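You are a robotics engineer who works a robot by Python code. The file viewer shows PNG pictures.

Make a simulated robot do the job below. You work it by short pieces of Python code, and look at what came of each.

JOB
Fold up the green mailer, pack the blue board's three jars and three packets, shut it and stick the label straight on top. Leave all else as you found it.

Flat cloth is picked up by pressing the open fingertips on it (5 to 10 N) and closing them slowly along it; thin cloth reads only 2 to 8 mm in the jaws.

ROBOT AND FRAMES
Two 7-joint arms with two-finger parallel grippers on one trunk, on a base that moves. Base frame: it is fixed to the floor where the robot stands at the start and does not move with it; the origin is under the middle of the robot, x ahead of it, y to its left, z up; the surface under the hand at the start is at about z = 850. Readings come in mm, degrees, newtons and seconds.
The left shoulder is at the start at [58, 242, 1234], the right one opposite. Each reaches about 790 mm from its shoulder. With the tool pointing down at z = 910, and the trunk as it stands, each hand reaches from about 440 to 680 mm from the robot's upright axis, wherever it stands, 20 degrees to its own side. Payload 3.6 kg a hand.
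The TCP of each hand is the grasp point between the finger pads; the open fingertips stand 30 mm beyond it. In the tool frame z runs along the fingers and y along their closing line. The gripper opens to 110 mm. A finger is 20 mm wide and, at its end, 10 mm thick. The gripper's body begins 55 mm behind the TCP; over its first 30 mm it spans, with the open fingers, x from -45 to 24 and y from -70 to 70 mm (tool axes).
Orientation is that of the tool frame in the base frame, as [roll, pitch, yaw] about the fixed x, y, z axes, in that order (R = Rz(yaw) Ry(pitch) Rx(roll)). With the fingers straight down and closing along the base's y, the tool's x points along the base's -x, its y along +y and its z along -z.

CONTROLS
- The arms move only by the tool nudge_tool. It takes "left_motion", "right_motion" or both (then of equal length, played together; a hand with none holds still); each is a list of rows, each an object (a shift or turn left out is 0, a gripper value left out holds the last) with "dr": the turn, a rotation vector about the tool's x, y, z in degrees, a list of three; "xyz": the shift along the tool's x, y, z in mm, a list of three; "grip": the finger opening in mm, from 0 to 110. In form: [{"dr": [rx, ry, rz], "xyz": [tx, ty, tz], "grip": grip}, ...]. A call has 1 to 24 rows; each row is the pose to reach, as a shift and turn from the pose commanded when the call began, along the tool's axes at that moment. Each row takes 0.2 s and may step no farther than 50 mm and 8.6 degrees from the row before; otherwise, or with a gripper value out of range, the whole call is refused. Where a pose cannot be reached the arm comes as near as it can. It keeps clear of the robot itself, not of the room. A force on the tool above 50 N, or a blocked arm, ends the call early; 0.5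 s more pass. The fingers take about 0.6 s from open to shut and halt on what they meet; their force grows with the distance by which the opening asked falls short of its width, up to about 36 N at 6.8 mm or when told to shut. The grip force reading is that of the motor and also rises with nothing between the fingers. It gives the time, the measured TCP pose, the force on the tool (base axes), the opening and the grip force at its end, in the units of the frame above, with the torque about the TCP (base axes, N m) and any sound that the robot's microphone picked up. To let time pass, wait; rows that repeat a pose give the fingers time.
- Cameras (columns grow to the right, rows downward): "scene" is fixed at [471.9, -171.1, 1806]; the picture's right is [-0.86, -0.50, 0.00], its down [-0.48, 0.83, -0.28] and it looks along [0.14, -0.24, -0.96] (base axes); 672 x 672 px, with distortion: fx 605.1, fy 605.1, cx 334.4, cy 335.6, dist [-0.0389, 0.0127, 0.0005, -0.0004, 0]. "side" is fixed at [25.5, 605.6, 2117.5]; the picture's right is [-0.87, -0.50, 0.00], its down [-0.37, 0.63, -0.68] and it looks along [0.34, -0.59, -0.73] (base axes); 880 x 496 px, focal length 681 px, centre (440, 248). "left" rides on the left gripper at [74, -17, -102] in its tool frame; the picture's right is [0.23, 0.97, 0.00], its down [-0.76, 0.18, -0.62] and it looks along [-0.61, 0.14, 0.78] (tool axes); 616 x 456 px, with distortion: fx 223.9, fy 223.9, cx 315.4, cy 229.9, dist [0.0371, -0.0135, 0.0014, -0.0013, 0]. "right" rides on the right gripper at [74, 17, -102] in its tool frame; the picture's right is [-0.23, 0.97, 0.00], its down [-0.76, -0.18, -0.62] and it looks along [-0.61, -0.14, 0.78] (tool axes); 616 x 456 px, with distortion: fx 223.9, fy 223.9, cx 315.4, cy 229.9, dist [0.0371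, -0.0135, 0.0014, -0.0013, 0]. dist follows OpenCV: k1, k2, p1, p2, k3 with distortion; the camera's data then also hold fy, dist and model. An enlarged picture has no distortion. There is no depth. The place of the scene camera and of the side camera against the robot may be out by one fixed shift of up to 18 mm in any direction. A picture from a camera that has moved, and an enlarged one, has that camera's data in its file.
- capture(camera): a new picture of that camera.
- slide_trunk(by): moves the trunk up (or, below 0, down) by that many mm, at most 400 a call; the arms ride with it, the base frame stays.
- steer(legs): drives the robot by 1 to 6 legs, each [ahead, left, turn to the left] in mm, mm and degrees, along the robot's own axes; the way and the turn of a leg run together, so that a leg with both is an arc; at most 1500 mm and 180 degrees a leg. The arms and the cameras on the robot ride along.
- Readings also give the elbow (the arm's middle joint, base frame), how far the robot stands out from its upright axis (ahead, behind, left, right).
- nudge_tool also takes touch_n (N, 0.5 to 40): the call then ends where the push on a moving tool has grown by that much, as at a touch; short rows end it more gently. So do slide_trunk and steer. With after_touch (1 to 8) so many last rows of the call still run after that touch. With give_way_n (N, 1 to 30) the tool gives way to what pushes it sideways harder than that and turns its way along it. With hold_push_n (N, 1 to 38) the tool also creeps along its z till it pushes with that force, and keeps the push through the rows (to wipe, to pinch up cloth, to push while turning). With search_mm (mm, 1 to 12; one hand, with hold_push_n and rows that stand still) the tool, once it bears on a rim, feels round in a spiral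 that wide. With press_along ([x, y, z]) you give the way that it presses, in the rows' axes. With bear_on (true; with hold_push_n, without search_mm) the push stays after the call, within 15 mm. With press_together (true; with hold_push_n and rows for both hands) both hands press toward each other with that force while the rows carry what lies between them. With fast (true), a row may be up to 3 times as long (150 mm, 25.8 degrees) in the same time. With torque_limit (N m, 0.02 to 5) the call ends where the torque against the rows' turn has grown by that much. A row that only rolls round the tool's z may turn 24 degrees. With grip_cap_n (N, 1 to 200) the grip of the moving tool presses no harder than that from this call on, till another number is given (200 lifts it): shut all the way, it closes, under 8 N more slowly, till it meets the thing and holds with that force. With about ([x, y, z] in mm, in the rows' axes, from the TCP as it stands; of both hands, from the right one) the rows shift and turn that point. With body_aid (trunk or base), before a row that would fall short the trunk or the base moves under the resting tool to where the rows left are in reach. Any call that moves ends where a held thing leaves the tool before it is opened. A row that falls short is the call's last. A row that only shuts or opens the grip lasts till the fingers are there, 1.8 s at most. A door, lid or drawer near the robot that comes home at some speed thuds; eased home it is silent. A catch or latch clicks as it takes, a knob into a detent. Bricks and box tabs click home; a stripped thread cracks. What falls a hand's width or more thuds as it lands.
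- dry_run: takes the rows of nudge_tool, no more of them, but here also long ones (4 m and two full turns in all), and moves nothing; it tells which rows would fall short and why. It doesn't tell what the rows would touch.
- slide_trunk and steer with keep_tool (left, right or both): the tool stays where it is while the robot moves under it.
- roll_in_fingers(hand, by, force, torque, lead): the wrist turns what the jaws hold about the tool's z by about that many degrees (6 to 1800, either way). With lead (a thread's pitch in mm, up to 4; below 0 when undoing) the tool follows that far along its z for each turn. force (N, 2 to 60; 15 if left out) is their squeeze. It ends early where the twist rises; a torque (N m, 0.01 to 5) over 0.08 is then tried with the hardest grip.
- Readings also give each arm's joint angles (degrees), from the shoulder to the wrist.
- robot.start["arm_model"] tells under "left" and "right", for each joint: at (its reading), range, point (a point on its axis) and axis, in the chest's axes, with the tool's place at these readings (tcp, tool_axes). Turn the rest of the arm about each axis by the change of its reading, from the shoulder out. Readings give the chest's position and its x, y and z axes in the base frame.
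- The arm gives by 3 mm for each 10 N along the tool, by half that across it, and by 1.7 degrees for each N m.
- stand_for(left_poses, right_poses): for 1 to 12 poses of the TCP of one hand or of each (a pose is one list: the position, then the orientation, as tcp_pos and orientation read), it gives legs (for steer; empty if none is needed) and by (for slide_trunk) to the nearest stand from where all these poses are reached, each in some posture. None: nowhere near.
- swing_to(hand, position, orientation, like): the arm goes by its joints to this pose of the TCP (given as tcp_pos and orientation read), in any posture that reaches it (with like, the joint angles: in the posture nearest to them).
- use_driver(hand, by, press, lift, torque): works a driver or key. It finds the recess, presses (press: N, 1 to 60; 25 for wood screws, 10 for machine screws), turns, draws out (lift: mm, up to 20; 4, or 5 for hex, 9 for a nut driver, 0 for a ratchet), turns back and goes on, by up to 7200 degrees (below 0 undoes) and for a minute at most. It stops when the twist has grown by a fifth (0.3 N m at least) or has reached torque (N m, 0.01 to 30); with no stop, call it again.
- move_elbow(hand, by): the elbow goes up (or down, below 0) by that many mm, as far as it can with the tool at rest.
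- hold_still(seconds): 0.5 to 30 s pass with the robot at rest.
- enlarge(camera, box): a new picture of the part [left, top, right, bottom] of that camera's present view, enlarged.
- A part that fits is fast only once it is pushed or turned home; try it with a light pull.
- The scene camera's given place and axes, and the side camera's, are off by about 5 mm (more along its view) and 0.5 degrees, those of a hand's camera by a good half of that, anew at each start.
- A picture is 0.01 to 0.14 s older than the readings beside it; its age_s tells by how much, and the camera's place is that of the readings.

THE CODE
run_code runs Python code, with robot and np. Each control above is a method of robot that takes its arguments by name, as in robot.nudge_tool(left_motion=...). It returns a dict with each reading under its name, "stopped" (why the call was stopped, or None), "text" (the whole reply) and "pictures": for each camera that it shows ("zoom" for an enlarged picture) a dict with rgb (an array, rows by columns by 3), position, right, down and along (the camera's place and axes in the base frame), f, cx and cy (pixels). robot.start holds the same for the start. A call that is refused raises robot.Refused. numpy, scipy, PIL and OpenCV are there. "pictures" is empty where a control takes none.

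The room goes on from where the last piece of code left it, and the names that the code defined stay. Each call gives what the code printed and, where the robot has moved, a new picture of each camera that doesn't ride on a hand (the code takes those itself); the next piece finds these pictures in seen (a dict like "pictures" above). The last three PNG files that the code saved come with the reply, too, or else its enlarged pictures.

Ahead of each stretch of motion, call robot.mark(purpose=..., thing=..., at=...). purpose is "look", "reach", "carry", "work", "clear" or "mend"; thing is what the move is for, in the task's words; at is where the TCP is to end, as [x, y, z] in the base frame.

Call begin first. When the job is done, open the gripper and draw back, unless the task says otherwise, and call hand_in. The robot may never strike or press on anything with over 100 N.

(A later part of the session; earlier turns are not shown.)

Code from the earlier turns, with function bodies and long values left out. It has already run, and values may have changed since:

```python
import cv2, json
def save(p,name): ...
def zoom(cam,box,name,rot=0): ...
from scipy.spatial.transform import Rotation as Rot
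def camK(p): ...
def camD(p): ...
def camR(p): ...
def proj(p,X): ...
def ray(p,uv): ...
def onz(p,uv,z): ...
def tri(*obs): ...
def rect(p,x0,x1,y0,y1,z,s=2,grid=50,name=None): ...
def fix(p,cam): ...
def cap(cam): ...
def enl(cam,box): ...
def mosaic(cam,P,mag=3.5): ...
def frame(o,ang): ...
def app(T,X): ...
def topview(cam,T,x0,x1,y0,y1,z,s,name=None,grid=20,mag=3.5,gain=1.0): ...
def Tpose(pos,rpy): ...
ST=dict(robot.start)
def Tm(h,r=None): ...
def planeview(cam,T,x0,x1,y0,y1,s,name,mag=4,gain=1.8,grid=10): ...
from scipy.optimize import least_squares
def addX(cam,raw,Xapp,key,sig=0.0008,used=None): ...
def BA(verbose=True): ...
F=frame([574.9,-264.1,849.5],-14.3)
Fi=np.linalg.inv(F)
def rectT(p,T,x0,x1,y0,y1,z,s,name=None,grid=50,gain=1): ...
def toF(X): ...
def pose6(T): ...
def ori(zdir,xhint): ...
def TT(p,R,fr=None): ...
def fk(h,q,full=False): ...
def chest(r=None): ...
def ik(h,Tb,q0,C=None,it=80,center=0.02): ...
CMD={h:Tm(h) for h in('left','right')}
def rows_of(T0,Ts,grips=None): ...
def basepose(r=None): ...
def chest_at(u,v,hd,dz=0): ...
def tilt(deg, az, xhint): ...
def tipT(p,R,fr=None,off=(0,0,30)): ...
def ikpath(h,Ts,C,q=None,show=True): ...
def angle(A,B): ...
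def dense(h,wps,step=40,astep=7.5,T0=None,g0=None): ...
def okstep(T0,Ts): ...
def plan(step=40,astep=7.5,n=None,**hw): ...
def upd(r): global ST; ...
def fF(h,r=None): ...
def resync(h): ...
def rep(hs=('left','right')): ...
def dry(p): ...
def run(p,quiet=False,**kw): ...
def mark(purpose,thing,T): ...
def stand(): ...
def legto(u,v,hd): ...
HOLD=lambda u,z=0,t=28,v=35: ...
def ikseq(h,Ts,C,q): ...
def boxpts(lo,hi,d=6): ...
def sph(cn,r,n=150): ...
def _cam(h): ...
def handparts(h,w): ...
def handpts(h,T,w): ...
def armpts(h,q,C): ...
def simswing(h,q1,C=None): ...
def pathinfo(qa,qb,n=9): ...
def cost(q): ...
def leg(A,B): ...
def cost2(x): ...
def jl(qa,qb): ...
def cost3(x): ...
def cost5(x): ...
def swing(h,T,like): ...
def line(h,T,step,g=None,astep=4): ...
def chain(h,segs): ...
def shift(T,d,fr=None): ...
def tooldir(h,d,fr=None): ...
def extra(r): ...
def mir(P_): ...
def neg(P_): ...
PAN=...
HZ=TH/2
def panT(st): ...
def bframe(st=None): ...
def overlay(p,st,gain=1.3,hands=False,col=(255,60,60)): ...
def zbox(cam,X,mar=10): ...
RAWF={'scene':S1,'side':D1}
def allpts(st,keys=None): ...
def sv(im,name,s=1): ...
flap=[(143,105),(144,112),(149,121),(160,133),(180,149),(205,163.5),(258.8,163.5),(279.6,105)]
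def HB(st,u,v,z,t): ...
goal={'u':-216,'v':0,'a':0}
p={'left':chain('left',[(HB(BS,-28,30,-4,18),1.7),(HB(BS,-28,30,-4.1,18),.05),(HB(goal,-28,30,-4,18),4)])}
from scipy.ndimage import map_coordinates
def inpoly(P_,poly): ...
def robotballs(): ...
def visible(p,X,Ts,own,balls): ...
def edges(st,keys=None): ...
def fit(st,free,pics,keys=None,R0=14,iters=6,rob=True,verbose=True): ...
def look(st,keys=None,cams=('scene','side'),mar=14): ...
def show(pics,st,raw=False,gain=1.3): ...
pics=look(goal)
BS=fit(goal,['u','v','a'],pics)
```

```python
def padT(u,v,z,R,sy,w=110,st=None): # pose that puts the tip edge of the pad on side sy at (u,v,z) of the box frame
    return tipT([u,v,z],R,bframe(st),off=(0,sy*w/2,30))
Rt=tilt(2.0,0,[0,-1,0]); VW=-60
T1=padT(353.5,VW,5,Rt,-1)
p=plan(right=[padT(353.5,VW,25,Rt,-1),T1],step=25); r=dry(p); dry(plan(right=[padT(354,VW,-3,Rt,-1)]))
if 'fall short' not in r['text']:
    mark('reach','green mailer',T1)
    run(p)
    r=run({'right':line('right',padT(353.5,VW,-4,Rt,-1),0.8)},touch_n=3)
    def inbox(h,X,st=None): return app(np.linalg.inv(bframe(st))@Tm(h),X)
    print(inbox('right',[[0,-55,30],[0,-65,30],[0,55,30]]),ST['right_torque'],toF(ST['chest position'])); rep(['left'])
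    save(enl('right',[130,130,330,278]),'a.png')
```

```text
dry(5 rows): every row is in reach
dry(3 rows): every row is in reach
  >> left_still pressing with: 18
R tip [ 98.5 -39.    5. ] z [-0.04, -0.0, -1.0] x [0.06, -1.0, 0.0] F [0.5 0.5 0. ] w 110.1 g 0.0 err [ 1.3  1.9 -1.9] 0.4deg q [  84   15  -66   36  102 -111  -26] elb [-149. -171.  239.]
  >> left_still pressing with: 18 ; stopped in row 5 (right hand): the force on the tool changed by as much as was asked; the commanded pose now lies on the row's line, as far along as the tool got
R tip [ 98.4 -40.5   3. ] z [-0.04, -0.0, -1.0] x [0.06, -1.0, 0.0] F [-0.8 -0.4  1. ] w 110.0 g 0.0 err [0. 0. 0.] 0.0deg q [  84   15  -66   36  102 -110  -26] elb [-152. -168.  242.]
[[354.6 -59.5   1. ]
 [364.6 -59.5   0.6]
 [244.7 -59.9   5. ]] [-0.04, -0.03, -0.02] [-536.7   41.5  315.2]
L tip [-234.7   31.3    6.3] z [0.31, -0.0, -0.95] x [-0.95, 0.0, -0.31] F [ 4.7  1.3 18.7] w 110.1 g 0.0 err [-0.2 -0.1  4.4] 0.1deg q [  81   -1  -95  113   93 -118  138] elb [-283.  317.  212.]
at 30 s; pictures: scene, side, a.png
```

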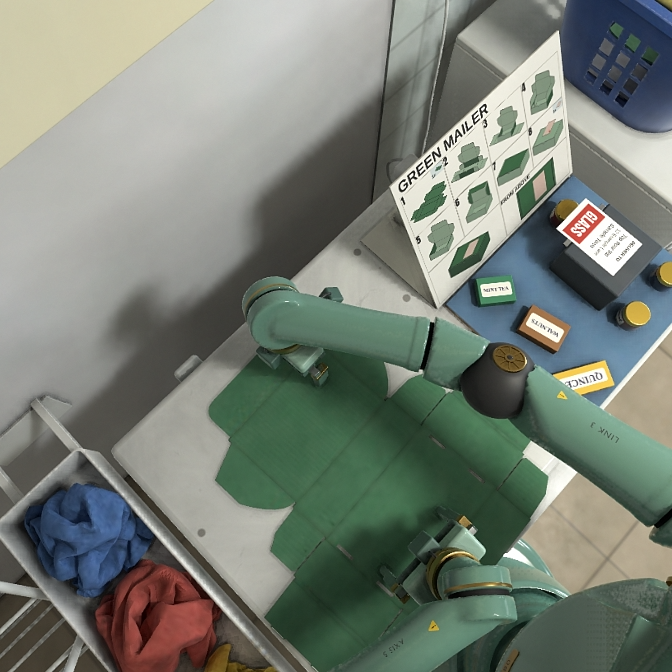

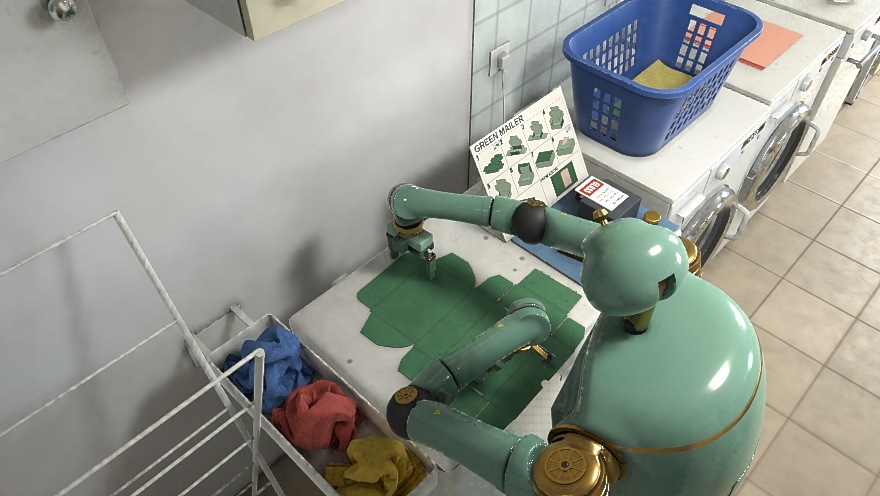

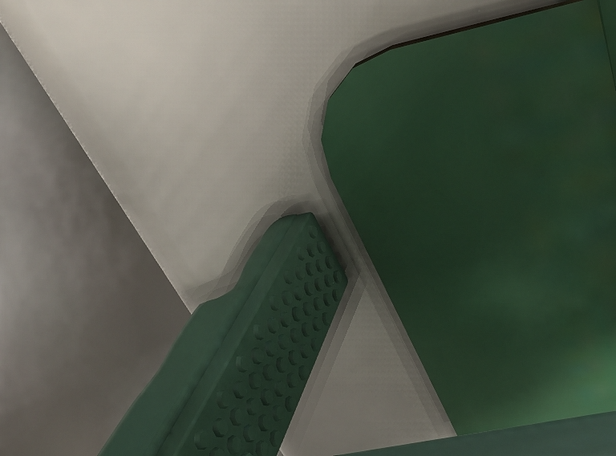

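```python
mark('work','green mailer',padT(348,VW,0.8,Rt,-1))
r=run({'right':line('right',padT(344.5,VW,0.9,Rt,-1),0.8)},touch_n=3.5)
print(inbox('right',[[0,-55,30],[0,55,30]]),ST['right_torque']); rep(['left'])
save(enl('right',[130,130,330,278]),'a.png')
```

```text
>> left_still pressing with: 18 ; stopped in row 13 (right hand): the force on the tool changed by as much as was asked; the commanded pose now lies on the row's line, as far along as the tool got
R tip [ 90.  -41.4   3.8] z [-0.04, -0.0, -1.0] x [0.06, -1.0, -0.0] F [-0.3  0.3  0.1] w 110.1 g 0.1 err [0. 0. 0.] 0.0deg q [  83   18  -66   42  103 -112  -22] elb [-155. -182.  235.]
[[346.2 -60.    1.8]
 [236.3 -60.2   5.8]] [-0.03, -0.02, -0.03]
L tip [-236.4   30.     5. ] z [0.31, -0.0, -0.95] x [-0.95, 0.0, -0.31] F [ 4.5  1.3 15.6] w 110.1 g 0.1 err [-1.8 -1.4  3.1] 0.1deg q [  81   -1  -95  113   93 -118  138] elb [-283.  317.  212.]
at 33 s; pictures: scene, side, a.png
```

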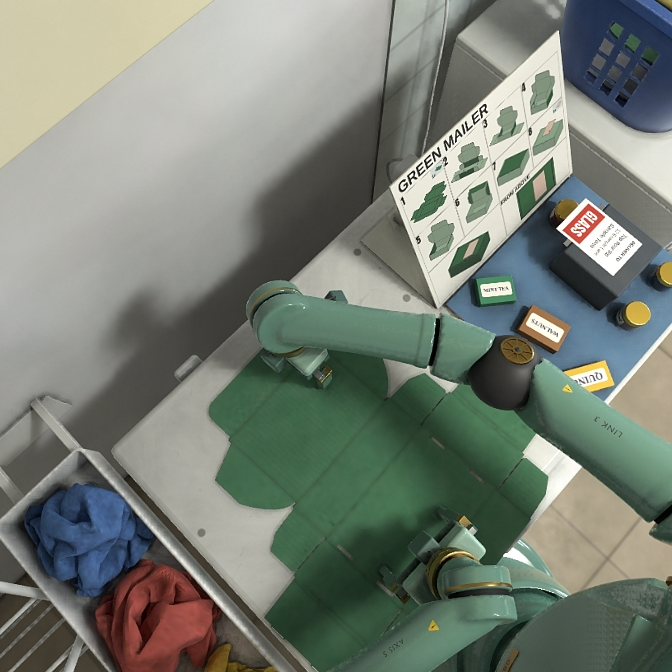

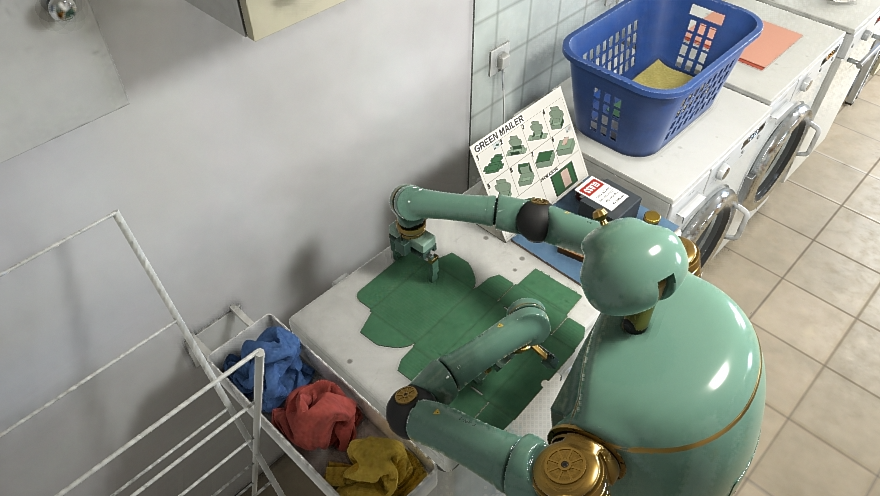

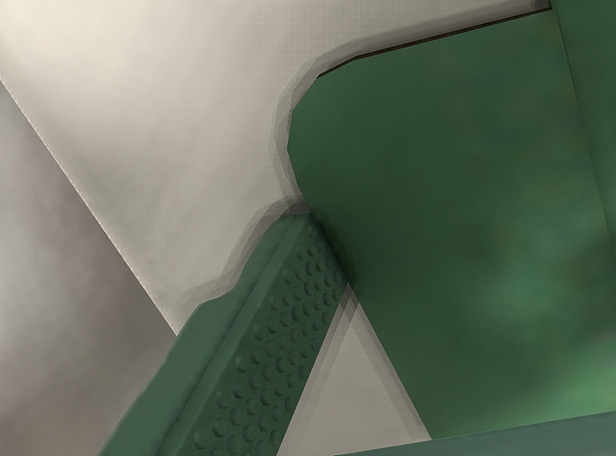

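```python
T0=CMD['right'].copy(); Bf=bframe()
seq=[(-0.4,0),(-0.8,0),(-0.9,0.8),(-1.0,2),(-1.1,4),(-1.3,6),(-1.5,8.5),(-1.8,11),(-2.2,13.5),(-2.7,16)]
mark('work','green mailer',shift(T0,[-2.7,0,16],Bf))
r=run({'right':[(shift(T0,[a,0,b],Bf),None) for a,b in seq]},hold_push_n=4,press_along=tooldir('right',[-1,0,0],Bf))
print(inbox('right',[[0,-55,30],[0,55,30]]),ST['right_torque']); rep(['left'])
save(enl('right',[130,90,430,312]),'a.png'); save(zbox('side',allpts(BS,['lid','tuck','back'])),'b.png')
```

```text
>> left_still pressing with: 18
R tip [ 87.5 -41.8  18.7] z [-0.03, -0.0, -1.0] x [0.06, -1.0, 0.0] F [ 5.6 -1.  -0.4] w 110.1 g 0.0 err [ 0.8 -0.2 -0.1] 0.0deg q [  84   20  -66   46  105 -115  -18] elb [-153. -193.  240.]
[[343.7 -60.4  17.1]
 [233.8 -60.2  20.3]] [-0.04, -0.18, -0.06]
L tip [-236.9   30.8    6.5] z [0.31, -0.0, -0.95] x [-0.95, 0.01, -0.31] F [ 1.5  1.6 16.9] w 110.1 g 0.1 err [-2.2 -0.6  4.6] 0.3deg q [  81   -1  -95  113   93 -118  138] elb [-282.  320.  211.]
at 36 s; pictures: scene, side, a.png, b.png
```

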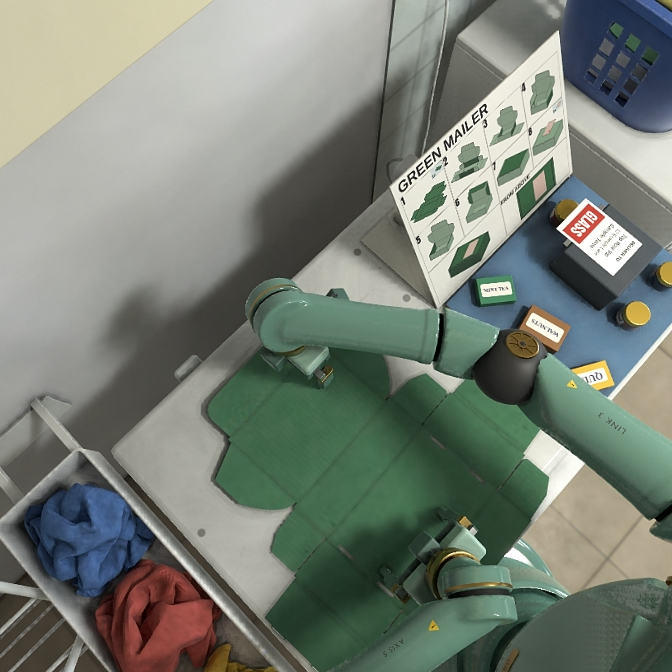

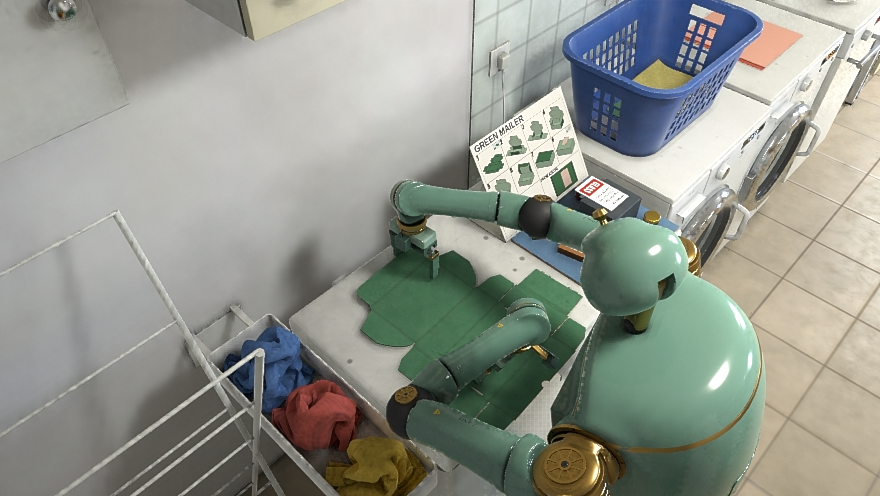

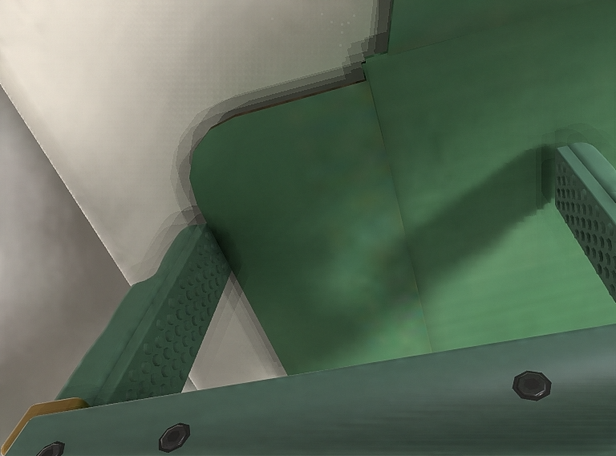

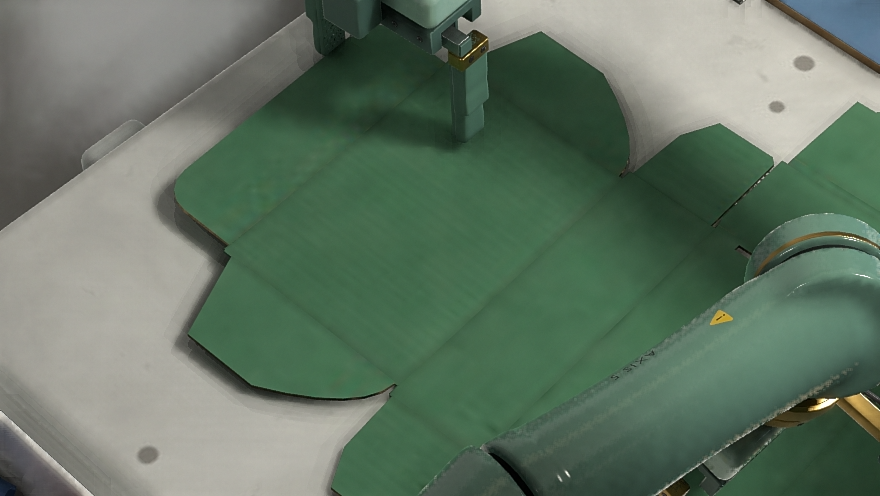

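```python
g={**BS,'back':1.5,'lid':1.5,'tuck':2}
pics=look(g)+[cap('right')]
BS=fit(g,['u','v','a','back','lid','tuck'],pics,R0=6)
for p_ in pics: fit(BS,['back','lid','tuck'],[p_],R0=5)
def ppt(st,k,uv,z=None): return app(np.linalg.inv(bframe(st))@panT(st)[k],[uv[0],uv[1],HZ if z is None else z])
print(ppt(BS,'tuck',(348.8,-60)),ppt(BS,'tuck',(286.4,-60)),inbox('right',[0,-55,30]))
show(pics[1:],BS)
```

```text
fit {'u': -206.0, 'v': 1.5, 'a': 3.2, 'back': 3.3, 'lid': 0.1, 'tuck': -0.9} n 368 inl 0.92
fit {'back': 5.1, 'lid': -3.4, 'tuck': 0.5} n 167 inl 0.90
fit {'back': 3.5, 'lid': -0.2, 'tuck': -0.6} n 184 inl 0.96
fit {'back': 2.9, 'lid': 5.5, 'tuck': -14.7} n 20 inl 0.95
[348.4 -60.   16.7] [286.  -60.   13.9] [345.6 -59.6  17.1]
at 36 s; pictures: a.png, b.png
```

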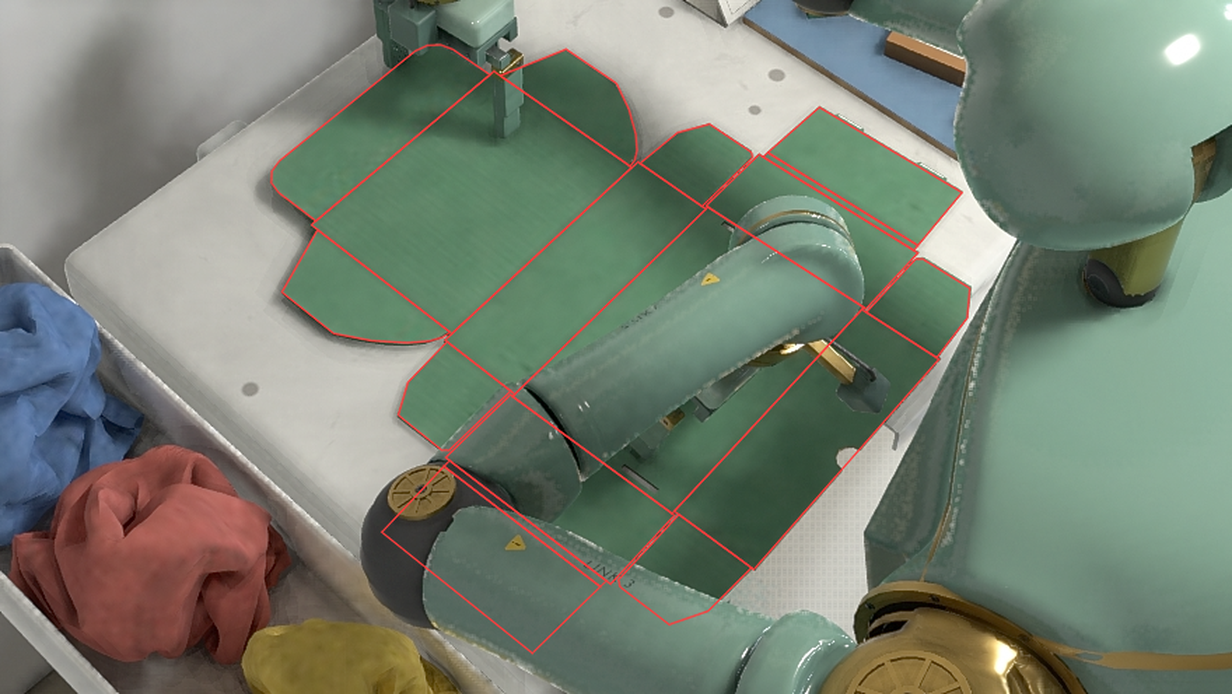

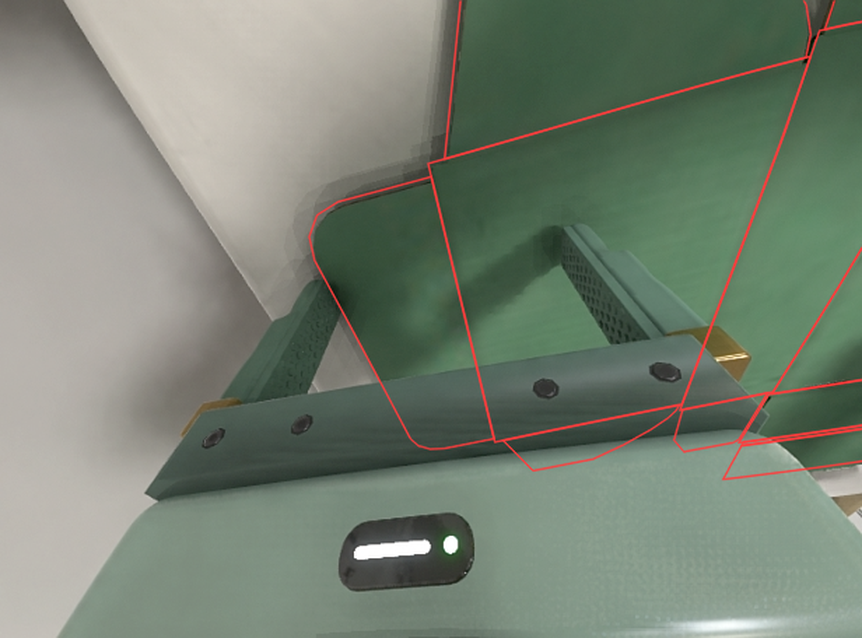

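```python
Bf=bframe(); 
pc=app(np.linalg.inv(Bf)@CMD['right'],[0,-55,30]); rad=np.hypot(pc[0]-73,pc[2]-HZ); ph0=np.degrees(np.arctan2(pc[2]-HZ,pc[0]-73)); print(pc,rad,ph0)
def Rside(s,f=2): return Rot.from_rotvec([np.radians(s),0,0]).as_matrix()@tilt(f,0,[0,-1,0])
def arcT(ph,s,rad_=None,v=-60,f=2):
    r_=rad_ or rad; return padT(73+r_*np.cos(np.radians(ph)),v,HZ+r_*np.sin(np.radians(ph)),Rside(s,f),-1)
print((Fi@arcT(10,15))[:3,2])
for smax in (0,15,25):
    dry({'right':[(arcT(a,min(smax,(a-3)*0.6)),None) for a in np.linspace(5,95,19)]})
```

```text
[344.8 -59.4  17.2] 272.2690456233481 3.3219760043697546
[-0.   0.3 -1. ]
dry(19 rows): right hand would fall short: row 19 (row 19: joint 5 at its end (1 is at the shoulder); short by 9.0 mm and 0.0 degrees; another posture of the arm reaches the last pose; with body_aid the robot looks for a place from which the rows are in reach)
dry(19 rows): every row is in reach
dry(19 rows): every row is in reach
at 36 s; pictures: scene, side
```

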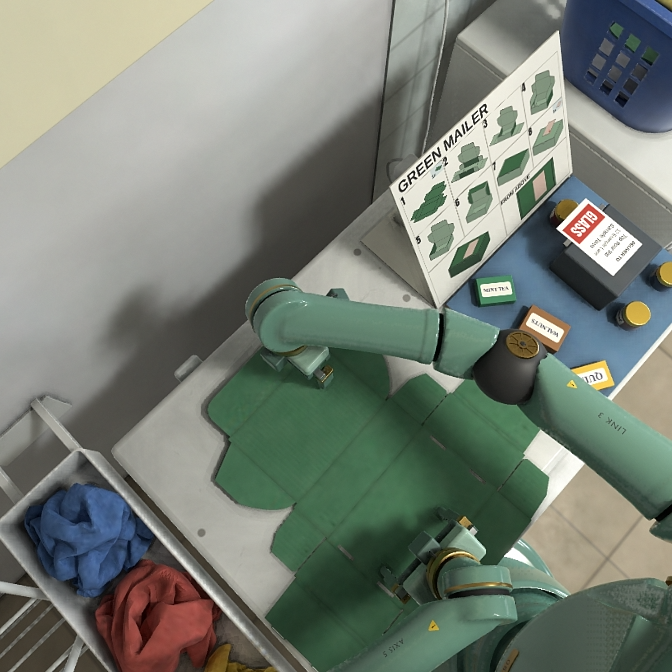

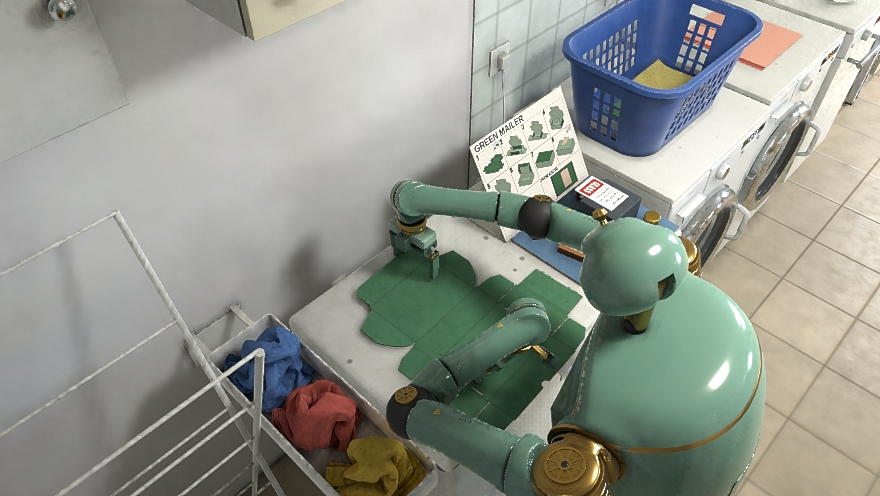

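```python
def arcstate():
    pc=app(np.linalg.inv(bframe())@CMD['right'],[0,-55,30]); return np.hypot(pc[0]-73,pc[2]-HZ),np.degrees(np.arctan2(pc[2]-HZ,pc[0]-73)),pc[1]
angs=ph0+(25-ph0)*(np.linspace(0,1,17)[1:]**1.2)
rows=[(arcT(a,(a-ph0)*0.55,v=pc[1]),None) for a in angs]
mark('work','green mailer',rows[-1][0])
r=run({'right':rows},hold_push_n=4,press_along=tooldir('right',[-np.cos(.25),0,-np.sin(.25)],Bf))
print(arcstate(),ST['right_torque']); rep(['left'])
g={**BS,'back':25,'lid':0,'tuck':0}
pics=look(g); BS=fit(g,['u','v','a','back','lid','tuck'],pics,R0=10)
save(enl('right',[130,90,430,312]),'c.png'); show(pics,BS)
```

```text
>> left_still pressing with: 18
R tip [ 50.6 -43.8 116.2] z [-0.05, 0.21, -0.98] x [0.05, -0.98, -0.21] F [ 0.1 -0.6  1.2] w 110.1 g 0.0 err [0. 0. 0.] 0.0deg q [  87   33  -61   69  124 -123   -4] elb [-154. -266.  263.]
(np.float64(261.2118121473778), np.float64(25.56541876784717), np.float64(-59.464359362584965)) [0.0, 0.03, -0.02]
L tip [-236.    30.     7.5] z [0.31, -0.0, -0.95] x [-0.95, 0.01, -0.31] F [ 1.5  2.  19.8] w 110.0 g 0.0 err [-1.3 -1.4  5.6] 0.4deg q [  81   -1  -95  113   93 -118  138] elb [-281.  318.  211.]
fit {'u': -206.3, 'v': 0.8, 'a': 3.0, 'back': 3.2, 'lid': 19.8, 'tuck': 18.1} n 369 inl 0.86
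at 39 s; pictures: scene, side, c.png, a.png, b.png
```

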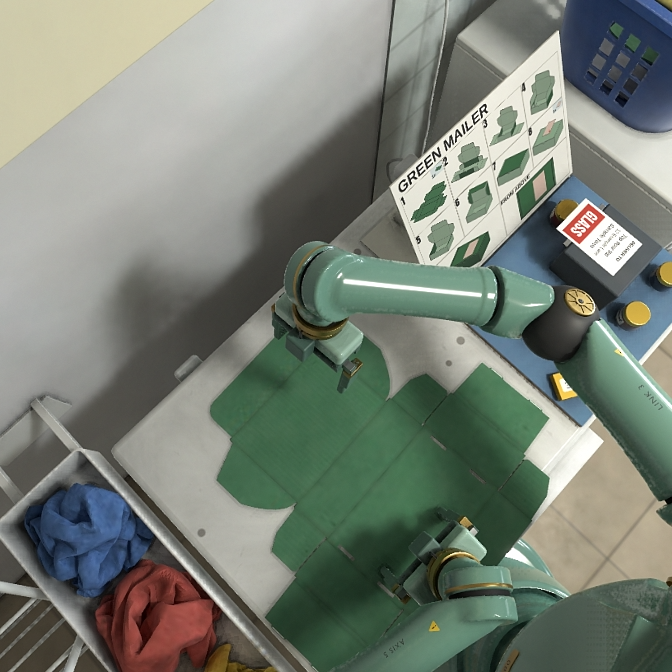

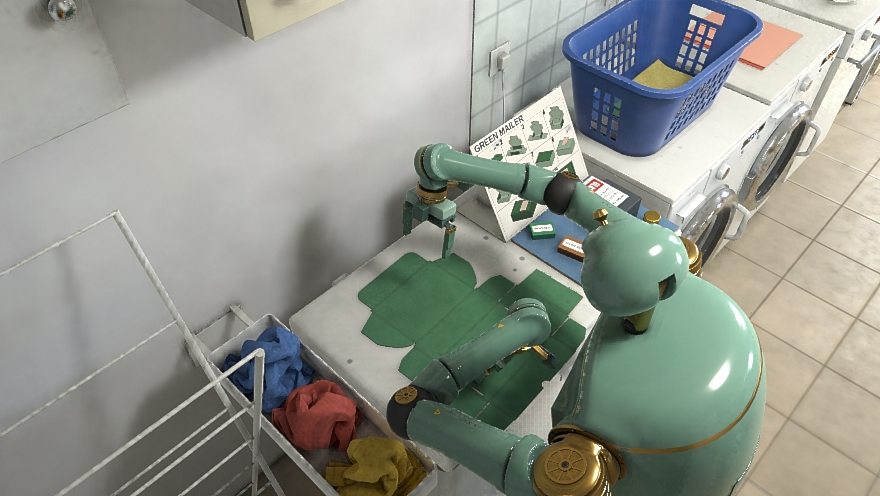

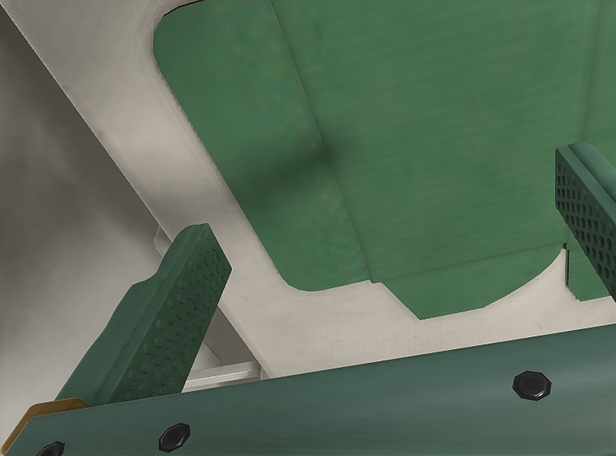

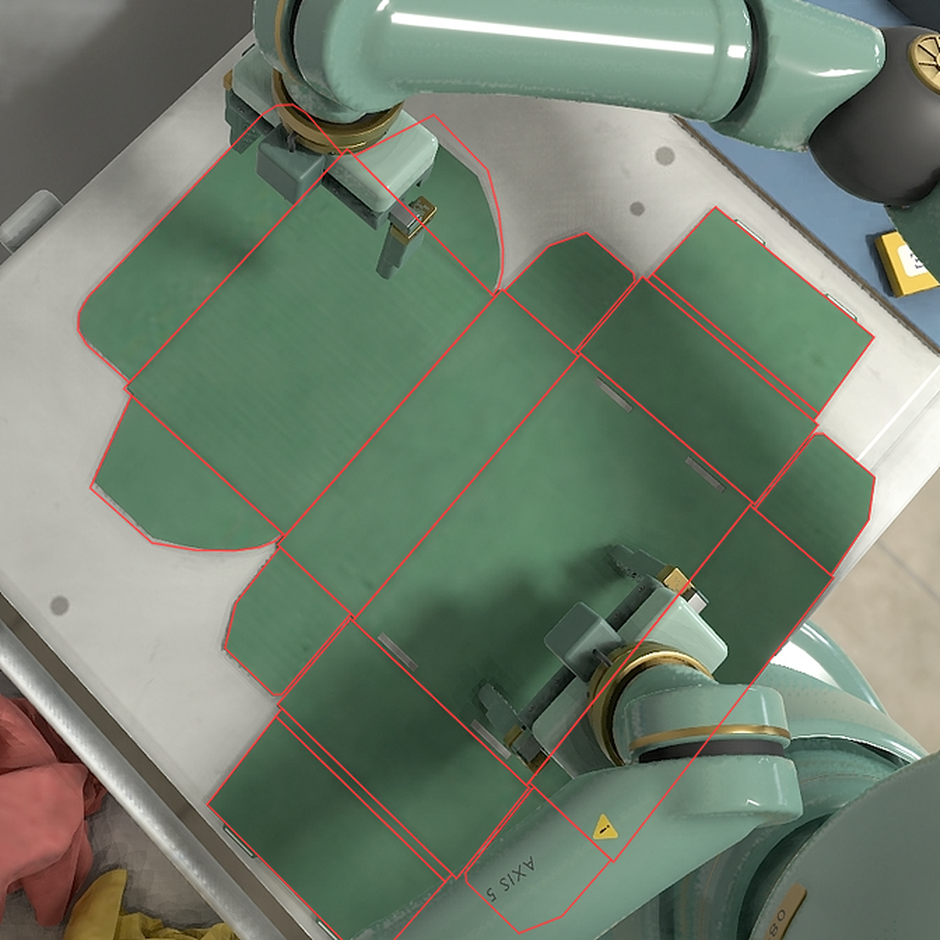

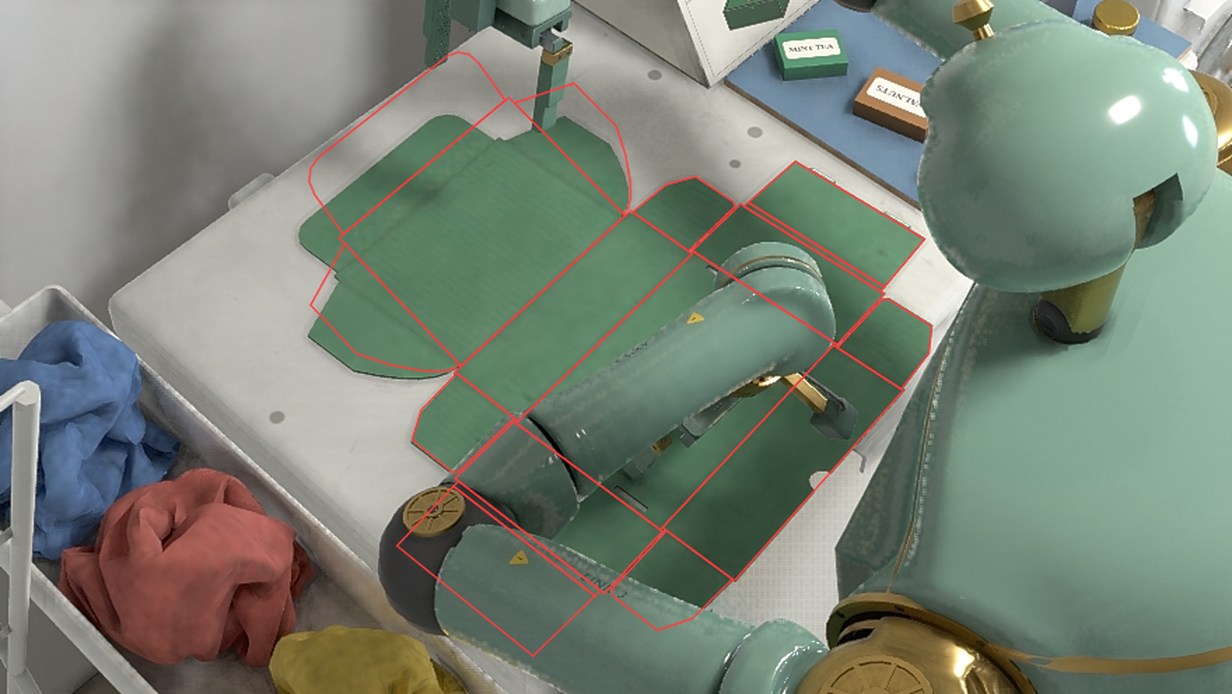

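```python
BS=fit({**BS,'back':0,'lid':0,'tuck':0},['u','v','a'],pics,R0=5)
Bf=bframe(); VW=-55
Rt=tilt(1.8,0,[0,-1,0])
mark('mend','green mailer',padT(353,VW,1,Rt,-1))
p=plan(right=[padT(351,VW,30,Rt,-1),padT(353,VW,3.5,Rt,-1)],step=25); r=dry(p)
run(p)
rows=chain('right',[(padT(353,VW,-0.5,Rt,-1),1.4),(padT(352.9,VW,-0.6,Rt,-1),.08),(padT(348,VW,-0.6,Rt,-1),1.3)])
r=run({'right':rows},hold_push_n=5,press_along=tooldir('right',[0,0,-1]))
print(inbox('right',[[0,-55,30],[0,55,30]]),ST['right_torque']); rep(['left'])
save(enl('right',[170,170,290,260]),'a.png')
```

```text
fit {'u': -206.4, 'v': 1.1, 'a': 3.0} n 421 inl 0.97
dry(5 rows): every row is in reach
  >> left_still pressing with: 18
R tip [ 93.  -38.9   6.1] z [-0.04, -0.0, -1.0] x [0.06, -1.0, 0.0] F [-0.7  0.1  0.1] w 110.1 g 0.0 err [-0.9 -0.6  0.9] 0.5deg q [  83   16  -65   39  102 -112  -23] elb [-153. -175.  242.]
  >> left_still pressing with: 18
R tip [ 89.7 -39.5   1.7] z [-0.02, -0.0, -1.0] x [0.06, -1.0, 0.0] F [3.  0.3 5.4] w 110.1 g 0.1 err [0.5 0.  1.6] 0.0deg q [  82   18  -65   42  102 -112  -22] elb [-154. -181.  233.]
[[348.6 -55.5   0.4]
 [238.6 -56.5   3.1]] [0.0, -0.24, -0.01]
L tip [-236.    30.     7.5] z [0.31, -0.0, -0.95] x [-0.95, 0.01, -0.31] F [ 2.9  1.2 19.5] w 110.0 g 0.0 err [-1.3 -1.4  5.6] 0.4deg q [  81   -1  -95  113   93 -118  138] elb [-283.  318.  210.]
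at 43 s; pictures: scene, side, a.png
```

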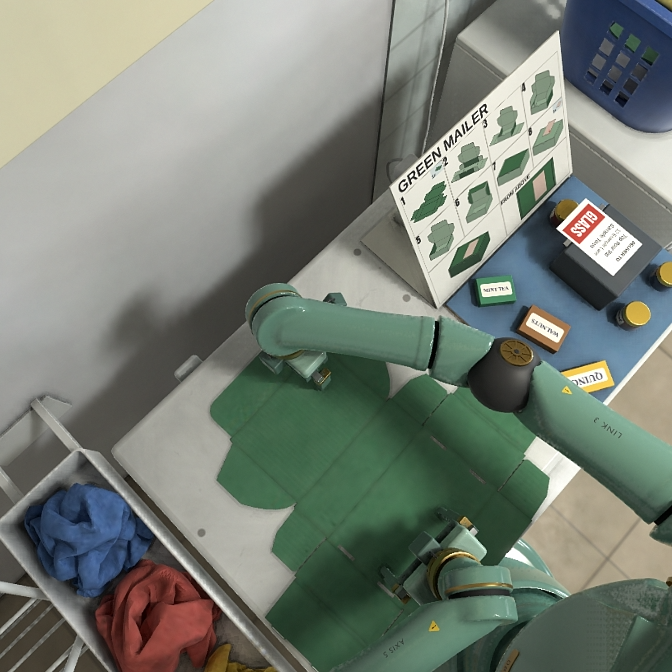

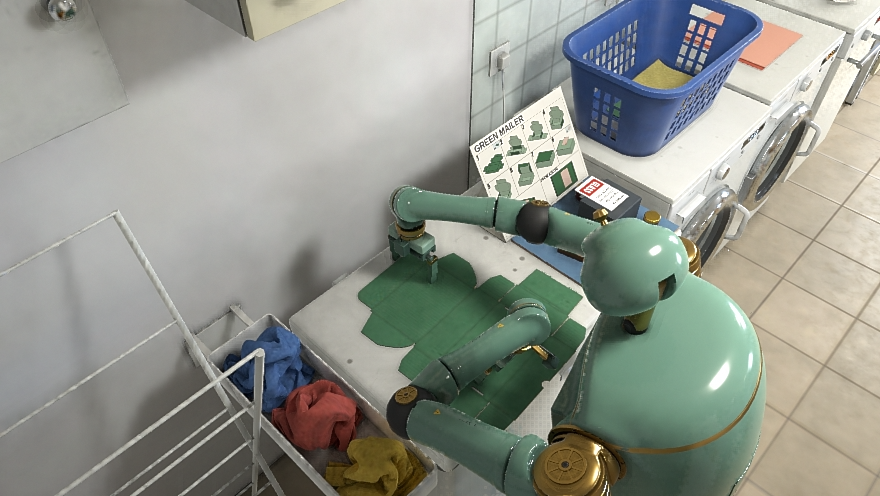

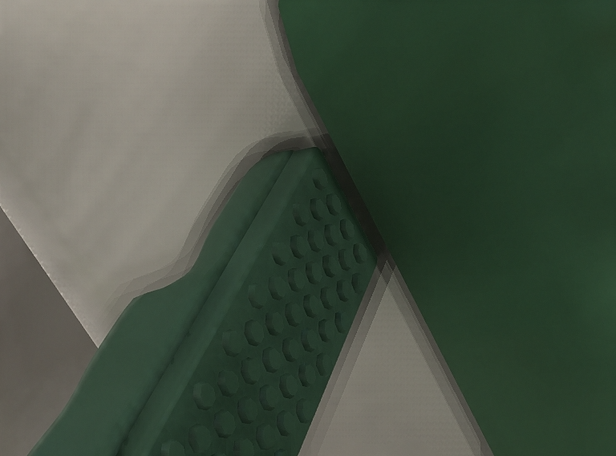

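```python
mark('work','green mailer',CMD['right'])
r=run({'right':[(CMD['right'],60.)]},grip_cap_n=3.5)
print(inbox('right',[[0,-ST['right_width']/2,30]]),ST['right_torque']); rep(['left'])
save(enl('right',[170,170,290,260]),'a.png')
```

```text
>> left_mean force: [1.58, 1.12, 19.2] ; left_still pressing with: 18 ; right_mean force: [4.4, -0.42, 4.5]
R tip [ 89.6 -39.7   1.7] z [-0.03, 0.0, -1.0] x [0.06, -1.0, -0.0] F [5.4 1.7 4.7] w 103.3 g 4.3 err [ 0.5 -0.4  1.6] 0.3deg q [  82   18  -65   43  102 -112  -22] elb [-154. -183.  233.]
[[345.1 -55.9   0.4]] [-0.02, -0.18, 0.01]
L tip [-236.3   29.9    7.5] z [0.31, -0.0, -0.95] x [-0.95, 0.01, -0.31] F [ 1.2  1.5 19.6] w 110.0 g 0.1 err [-1.6 -1.5  5.6] 0.4deg q [  81   -1  -95  113   93 -118  138] elb [-283.  318.  210.]
at 49 s; pictures: scene, side, a.png
```

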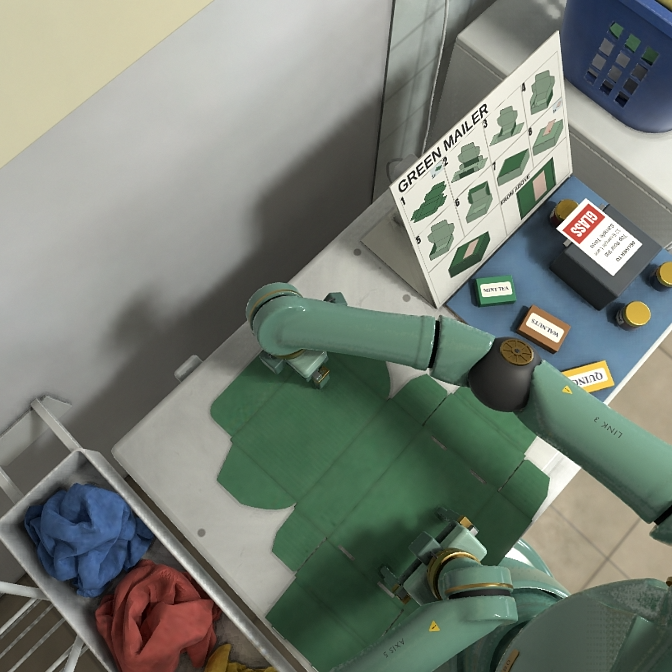

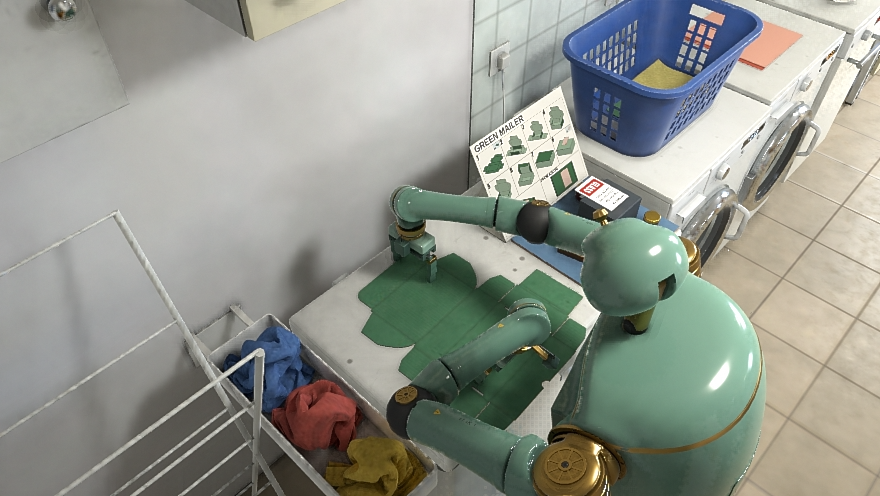

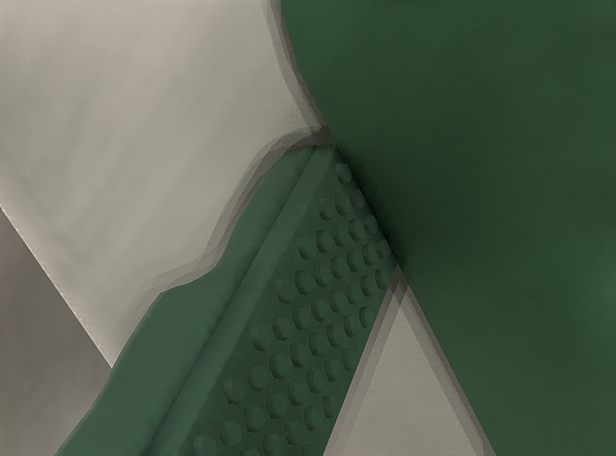

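```python
Bf=bframe(); T0=CMD['right'].copy()
def about(T,deg,p,ax,fr):
    R=Rot.from_rotvec(np.array(ax,float)*np.radians(deg)).as_matrix(); M=np.eye(4);M[:3,:3]=R;M[:3,3]=np.array(p)-R@np.array(p,float)
    return fr@M@np.linalg.inv(fr)@T
T0u=shift(T0,[0,0,1.4]); pc=app(np.linalg.inv(Bf)@T0u,[0,-51.6,30]); print(pc)
def lidT(ph,feed=0,k=0.65):
    T=shift(T0u,[-feed,0,0],Bf); T=about(T,-(1-k)*ph,pc-[feed,0,0],[0,-1,0],Bf)
    return about(T,ph,[76,0,HZ] if False else [73-2.5,0,HZ],[0,-1,0],Bf)
dry({'right':[(lidT(a),None) for a in np.linspace(3,80,20)]})
angs=[0,0.25,0.7,1.4,2.4,3.6,5,6.6,8.3,10,12,14,16,18,20,22,23.6,25]
rows=[(lidT(a,min(1,a/10)),None) for a in angs]
mark('work','green mailer',rows[-1][0])
r=run({'right':rows}); print(ST['right_torque']); rep(['left'])
g={**BS,'back':25,'lid':0,'tuck':0}
pics=look(g); g=fit(g,['u','v','a','back','lid','tuck'],pics,R0=10)
save(enl('right',[130,90,430,312]),'a.png'); sv(overlay(pics[1],g),'b.png')
```

```text
[344.7 -55.6   0.2]
dry(20 rows): right hand would fall short: row 20 (row 20: joint 4 at its end (1 is at the shoulder); short by 14.0 mm and 2.0 degrees; the last pose is in reach with the trunk moved by -100.0 mm; with body_aid the robot looks for a place from which the rows are in reach)
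  >> left_still pressing with: 18
R tip [ 65.1 -40.2 102.1] z [0.25, 0.01, -0.97] x [0.06, -1.0, 0.01] F [ 2.9 -1.5 -0.3] w 101.9 g 1.4 err [ 0.5  0.6 -0.4] 0.6deg q [  85   34  -66   82  103 -118    3] elb [-160. -268.  255.]
[-0.07, -0.07, -0.11]
L tip [-237.5   29.5    5.9] z [0.31, -0.0, -0.95] x [-0.95, 0.01, -0.31] F [ 0.1  1.6 19.1] w 110.0 g 0.0 err [-2.8 -1.8  4.1] 0.5deg q [  81   -1  -95  113   93 -117  138] elb [-283.  318.  210.]
fit {'u': -207.5, 'v': 0.7, 'a': 2.9, 'back': 13.7, 'lid': 14.6, 'tuck': 1.8} n 376 inl 0.97
at 58 s; pictures: scene, side, a.png, b.png
```

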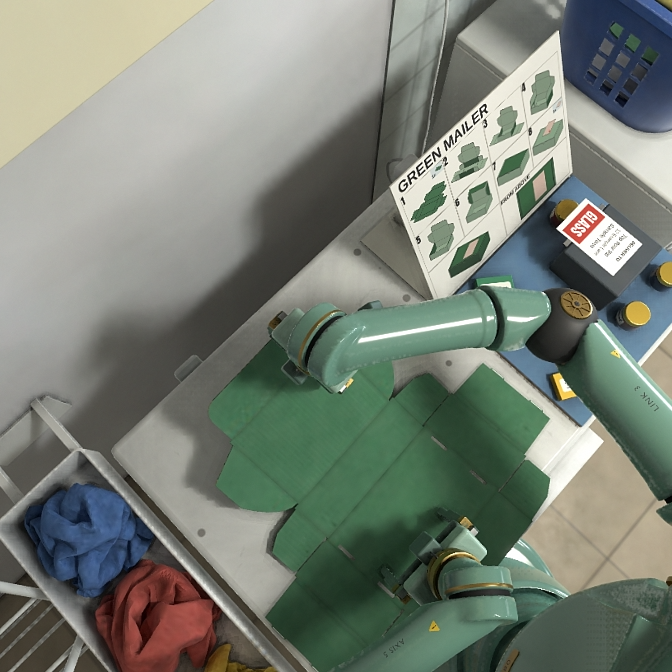

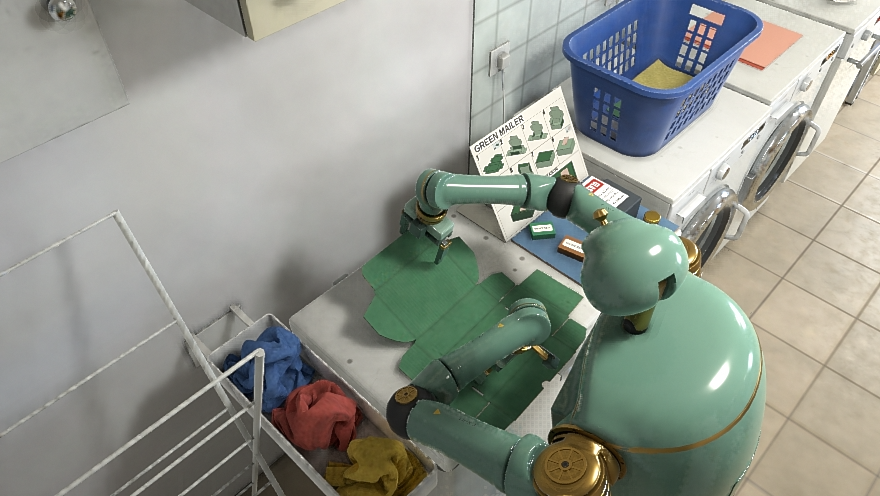

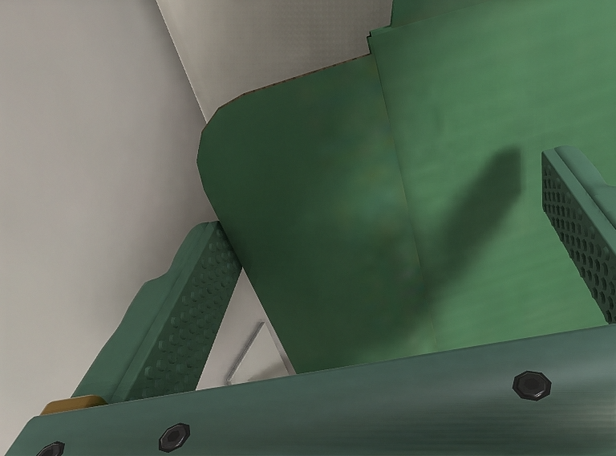

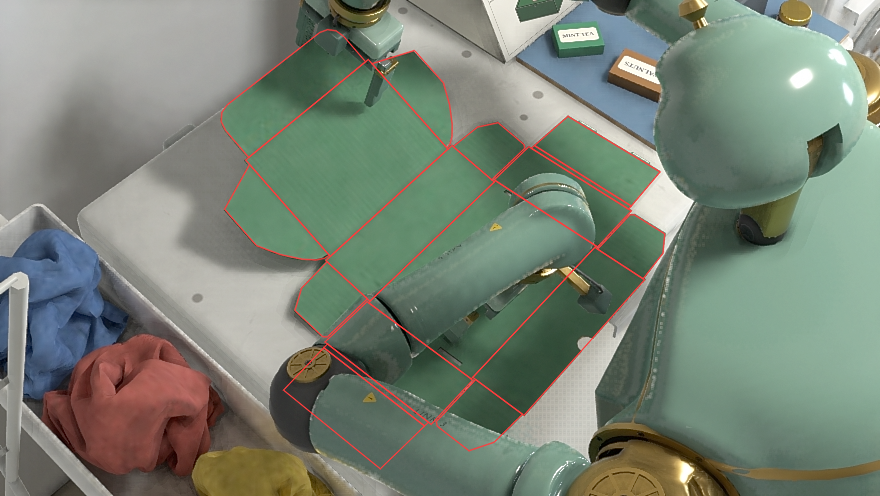

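```python
BS=g
angs=[26,27.6,29.5,31.5,33.5,35.5,37.5,39.5,41.5,43.5,45.3,46.6,47.3]
rows=[(lidT(a,1+3.5*(a-25)/22),None) for a in angs]; rows+=[rows[-1]]*2
mark('work','green mailer',rows[-1][0])
r=run({'right':rows}); print(ST['right_torque']); rep(['left'])
g={**BS,'back':30,'lid':23,'tuck':4}
pics=look(g); g=fit(g,['u','v','a','back','lid','tuck'],pics,R0=12)
save(enl('right',[130,90,430,312]),'a.png'); sv(overlay(pics[1],g),'b.png')
```

```text
>> left_mean force: [0.76, 0.27, 18.93] ; left_still pressing with: 18 ; right_mean force: [-0.45, -0.23, 0.19]
R tip [  7.3 -44.1 173.2] z [0.49, 0.02, -0.87] x [0.05, -1.0, 0.01] F [ 0.1 -0.6 -0.7] w 71.5 g 0.1 err [ 1.9 -0.1 -0.2] 0.5deg q [  91   44  -69  111  103 -123   24] elb [-175. -316.  284.]
[0.01, 0.01, 0.02]
L tip [-237.6   29.5    5.9] z [0.31, -0.0, -0.95] x [-0.95, 0.01, -0.31] F [ 0.5  0.4 18.9] w 110.1 g 0.2 err [-2.9 -1.8  4.1] 0.5deg q [  81   -1  -95  113   93 -117  138] elb [-283.  318.  210.]
fit {'u': -207.4, 'v': 0.8, 'a': 2.8, 'back': 4.6, 'lid': 21.9, 'tuck': 9.4} n 321 inl 0.89
at 62 s; pictures: scene, side, a.png, b.png
```

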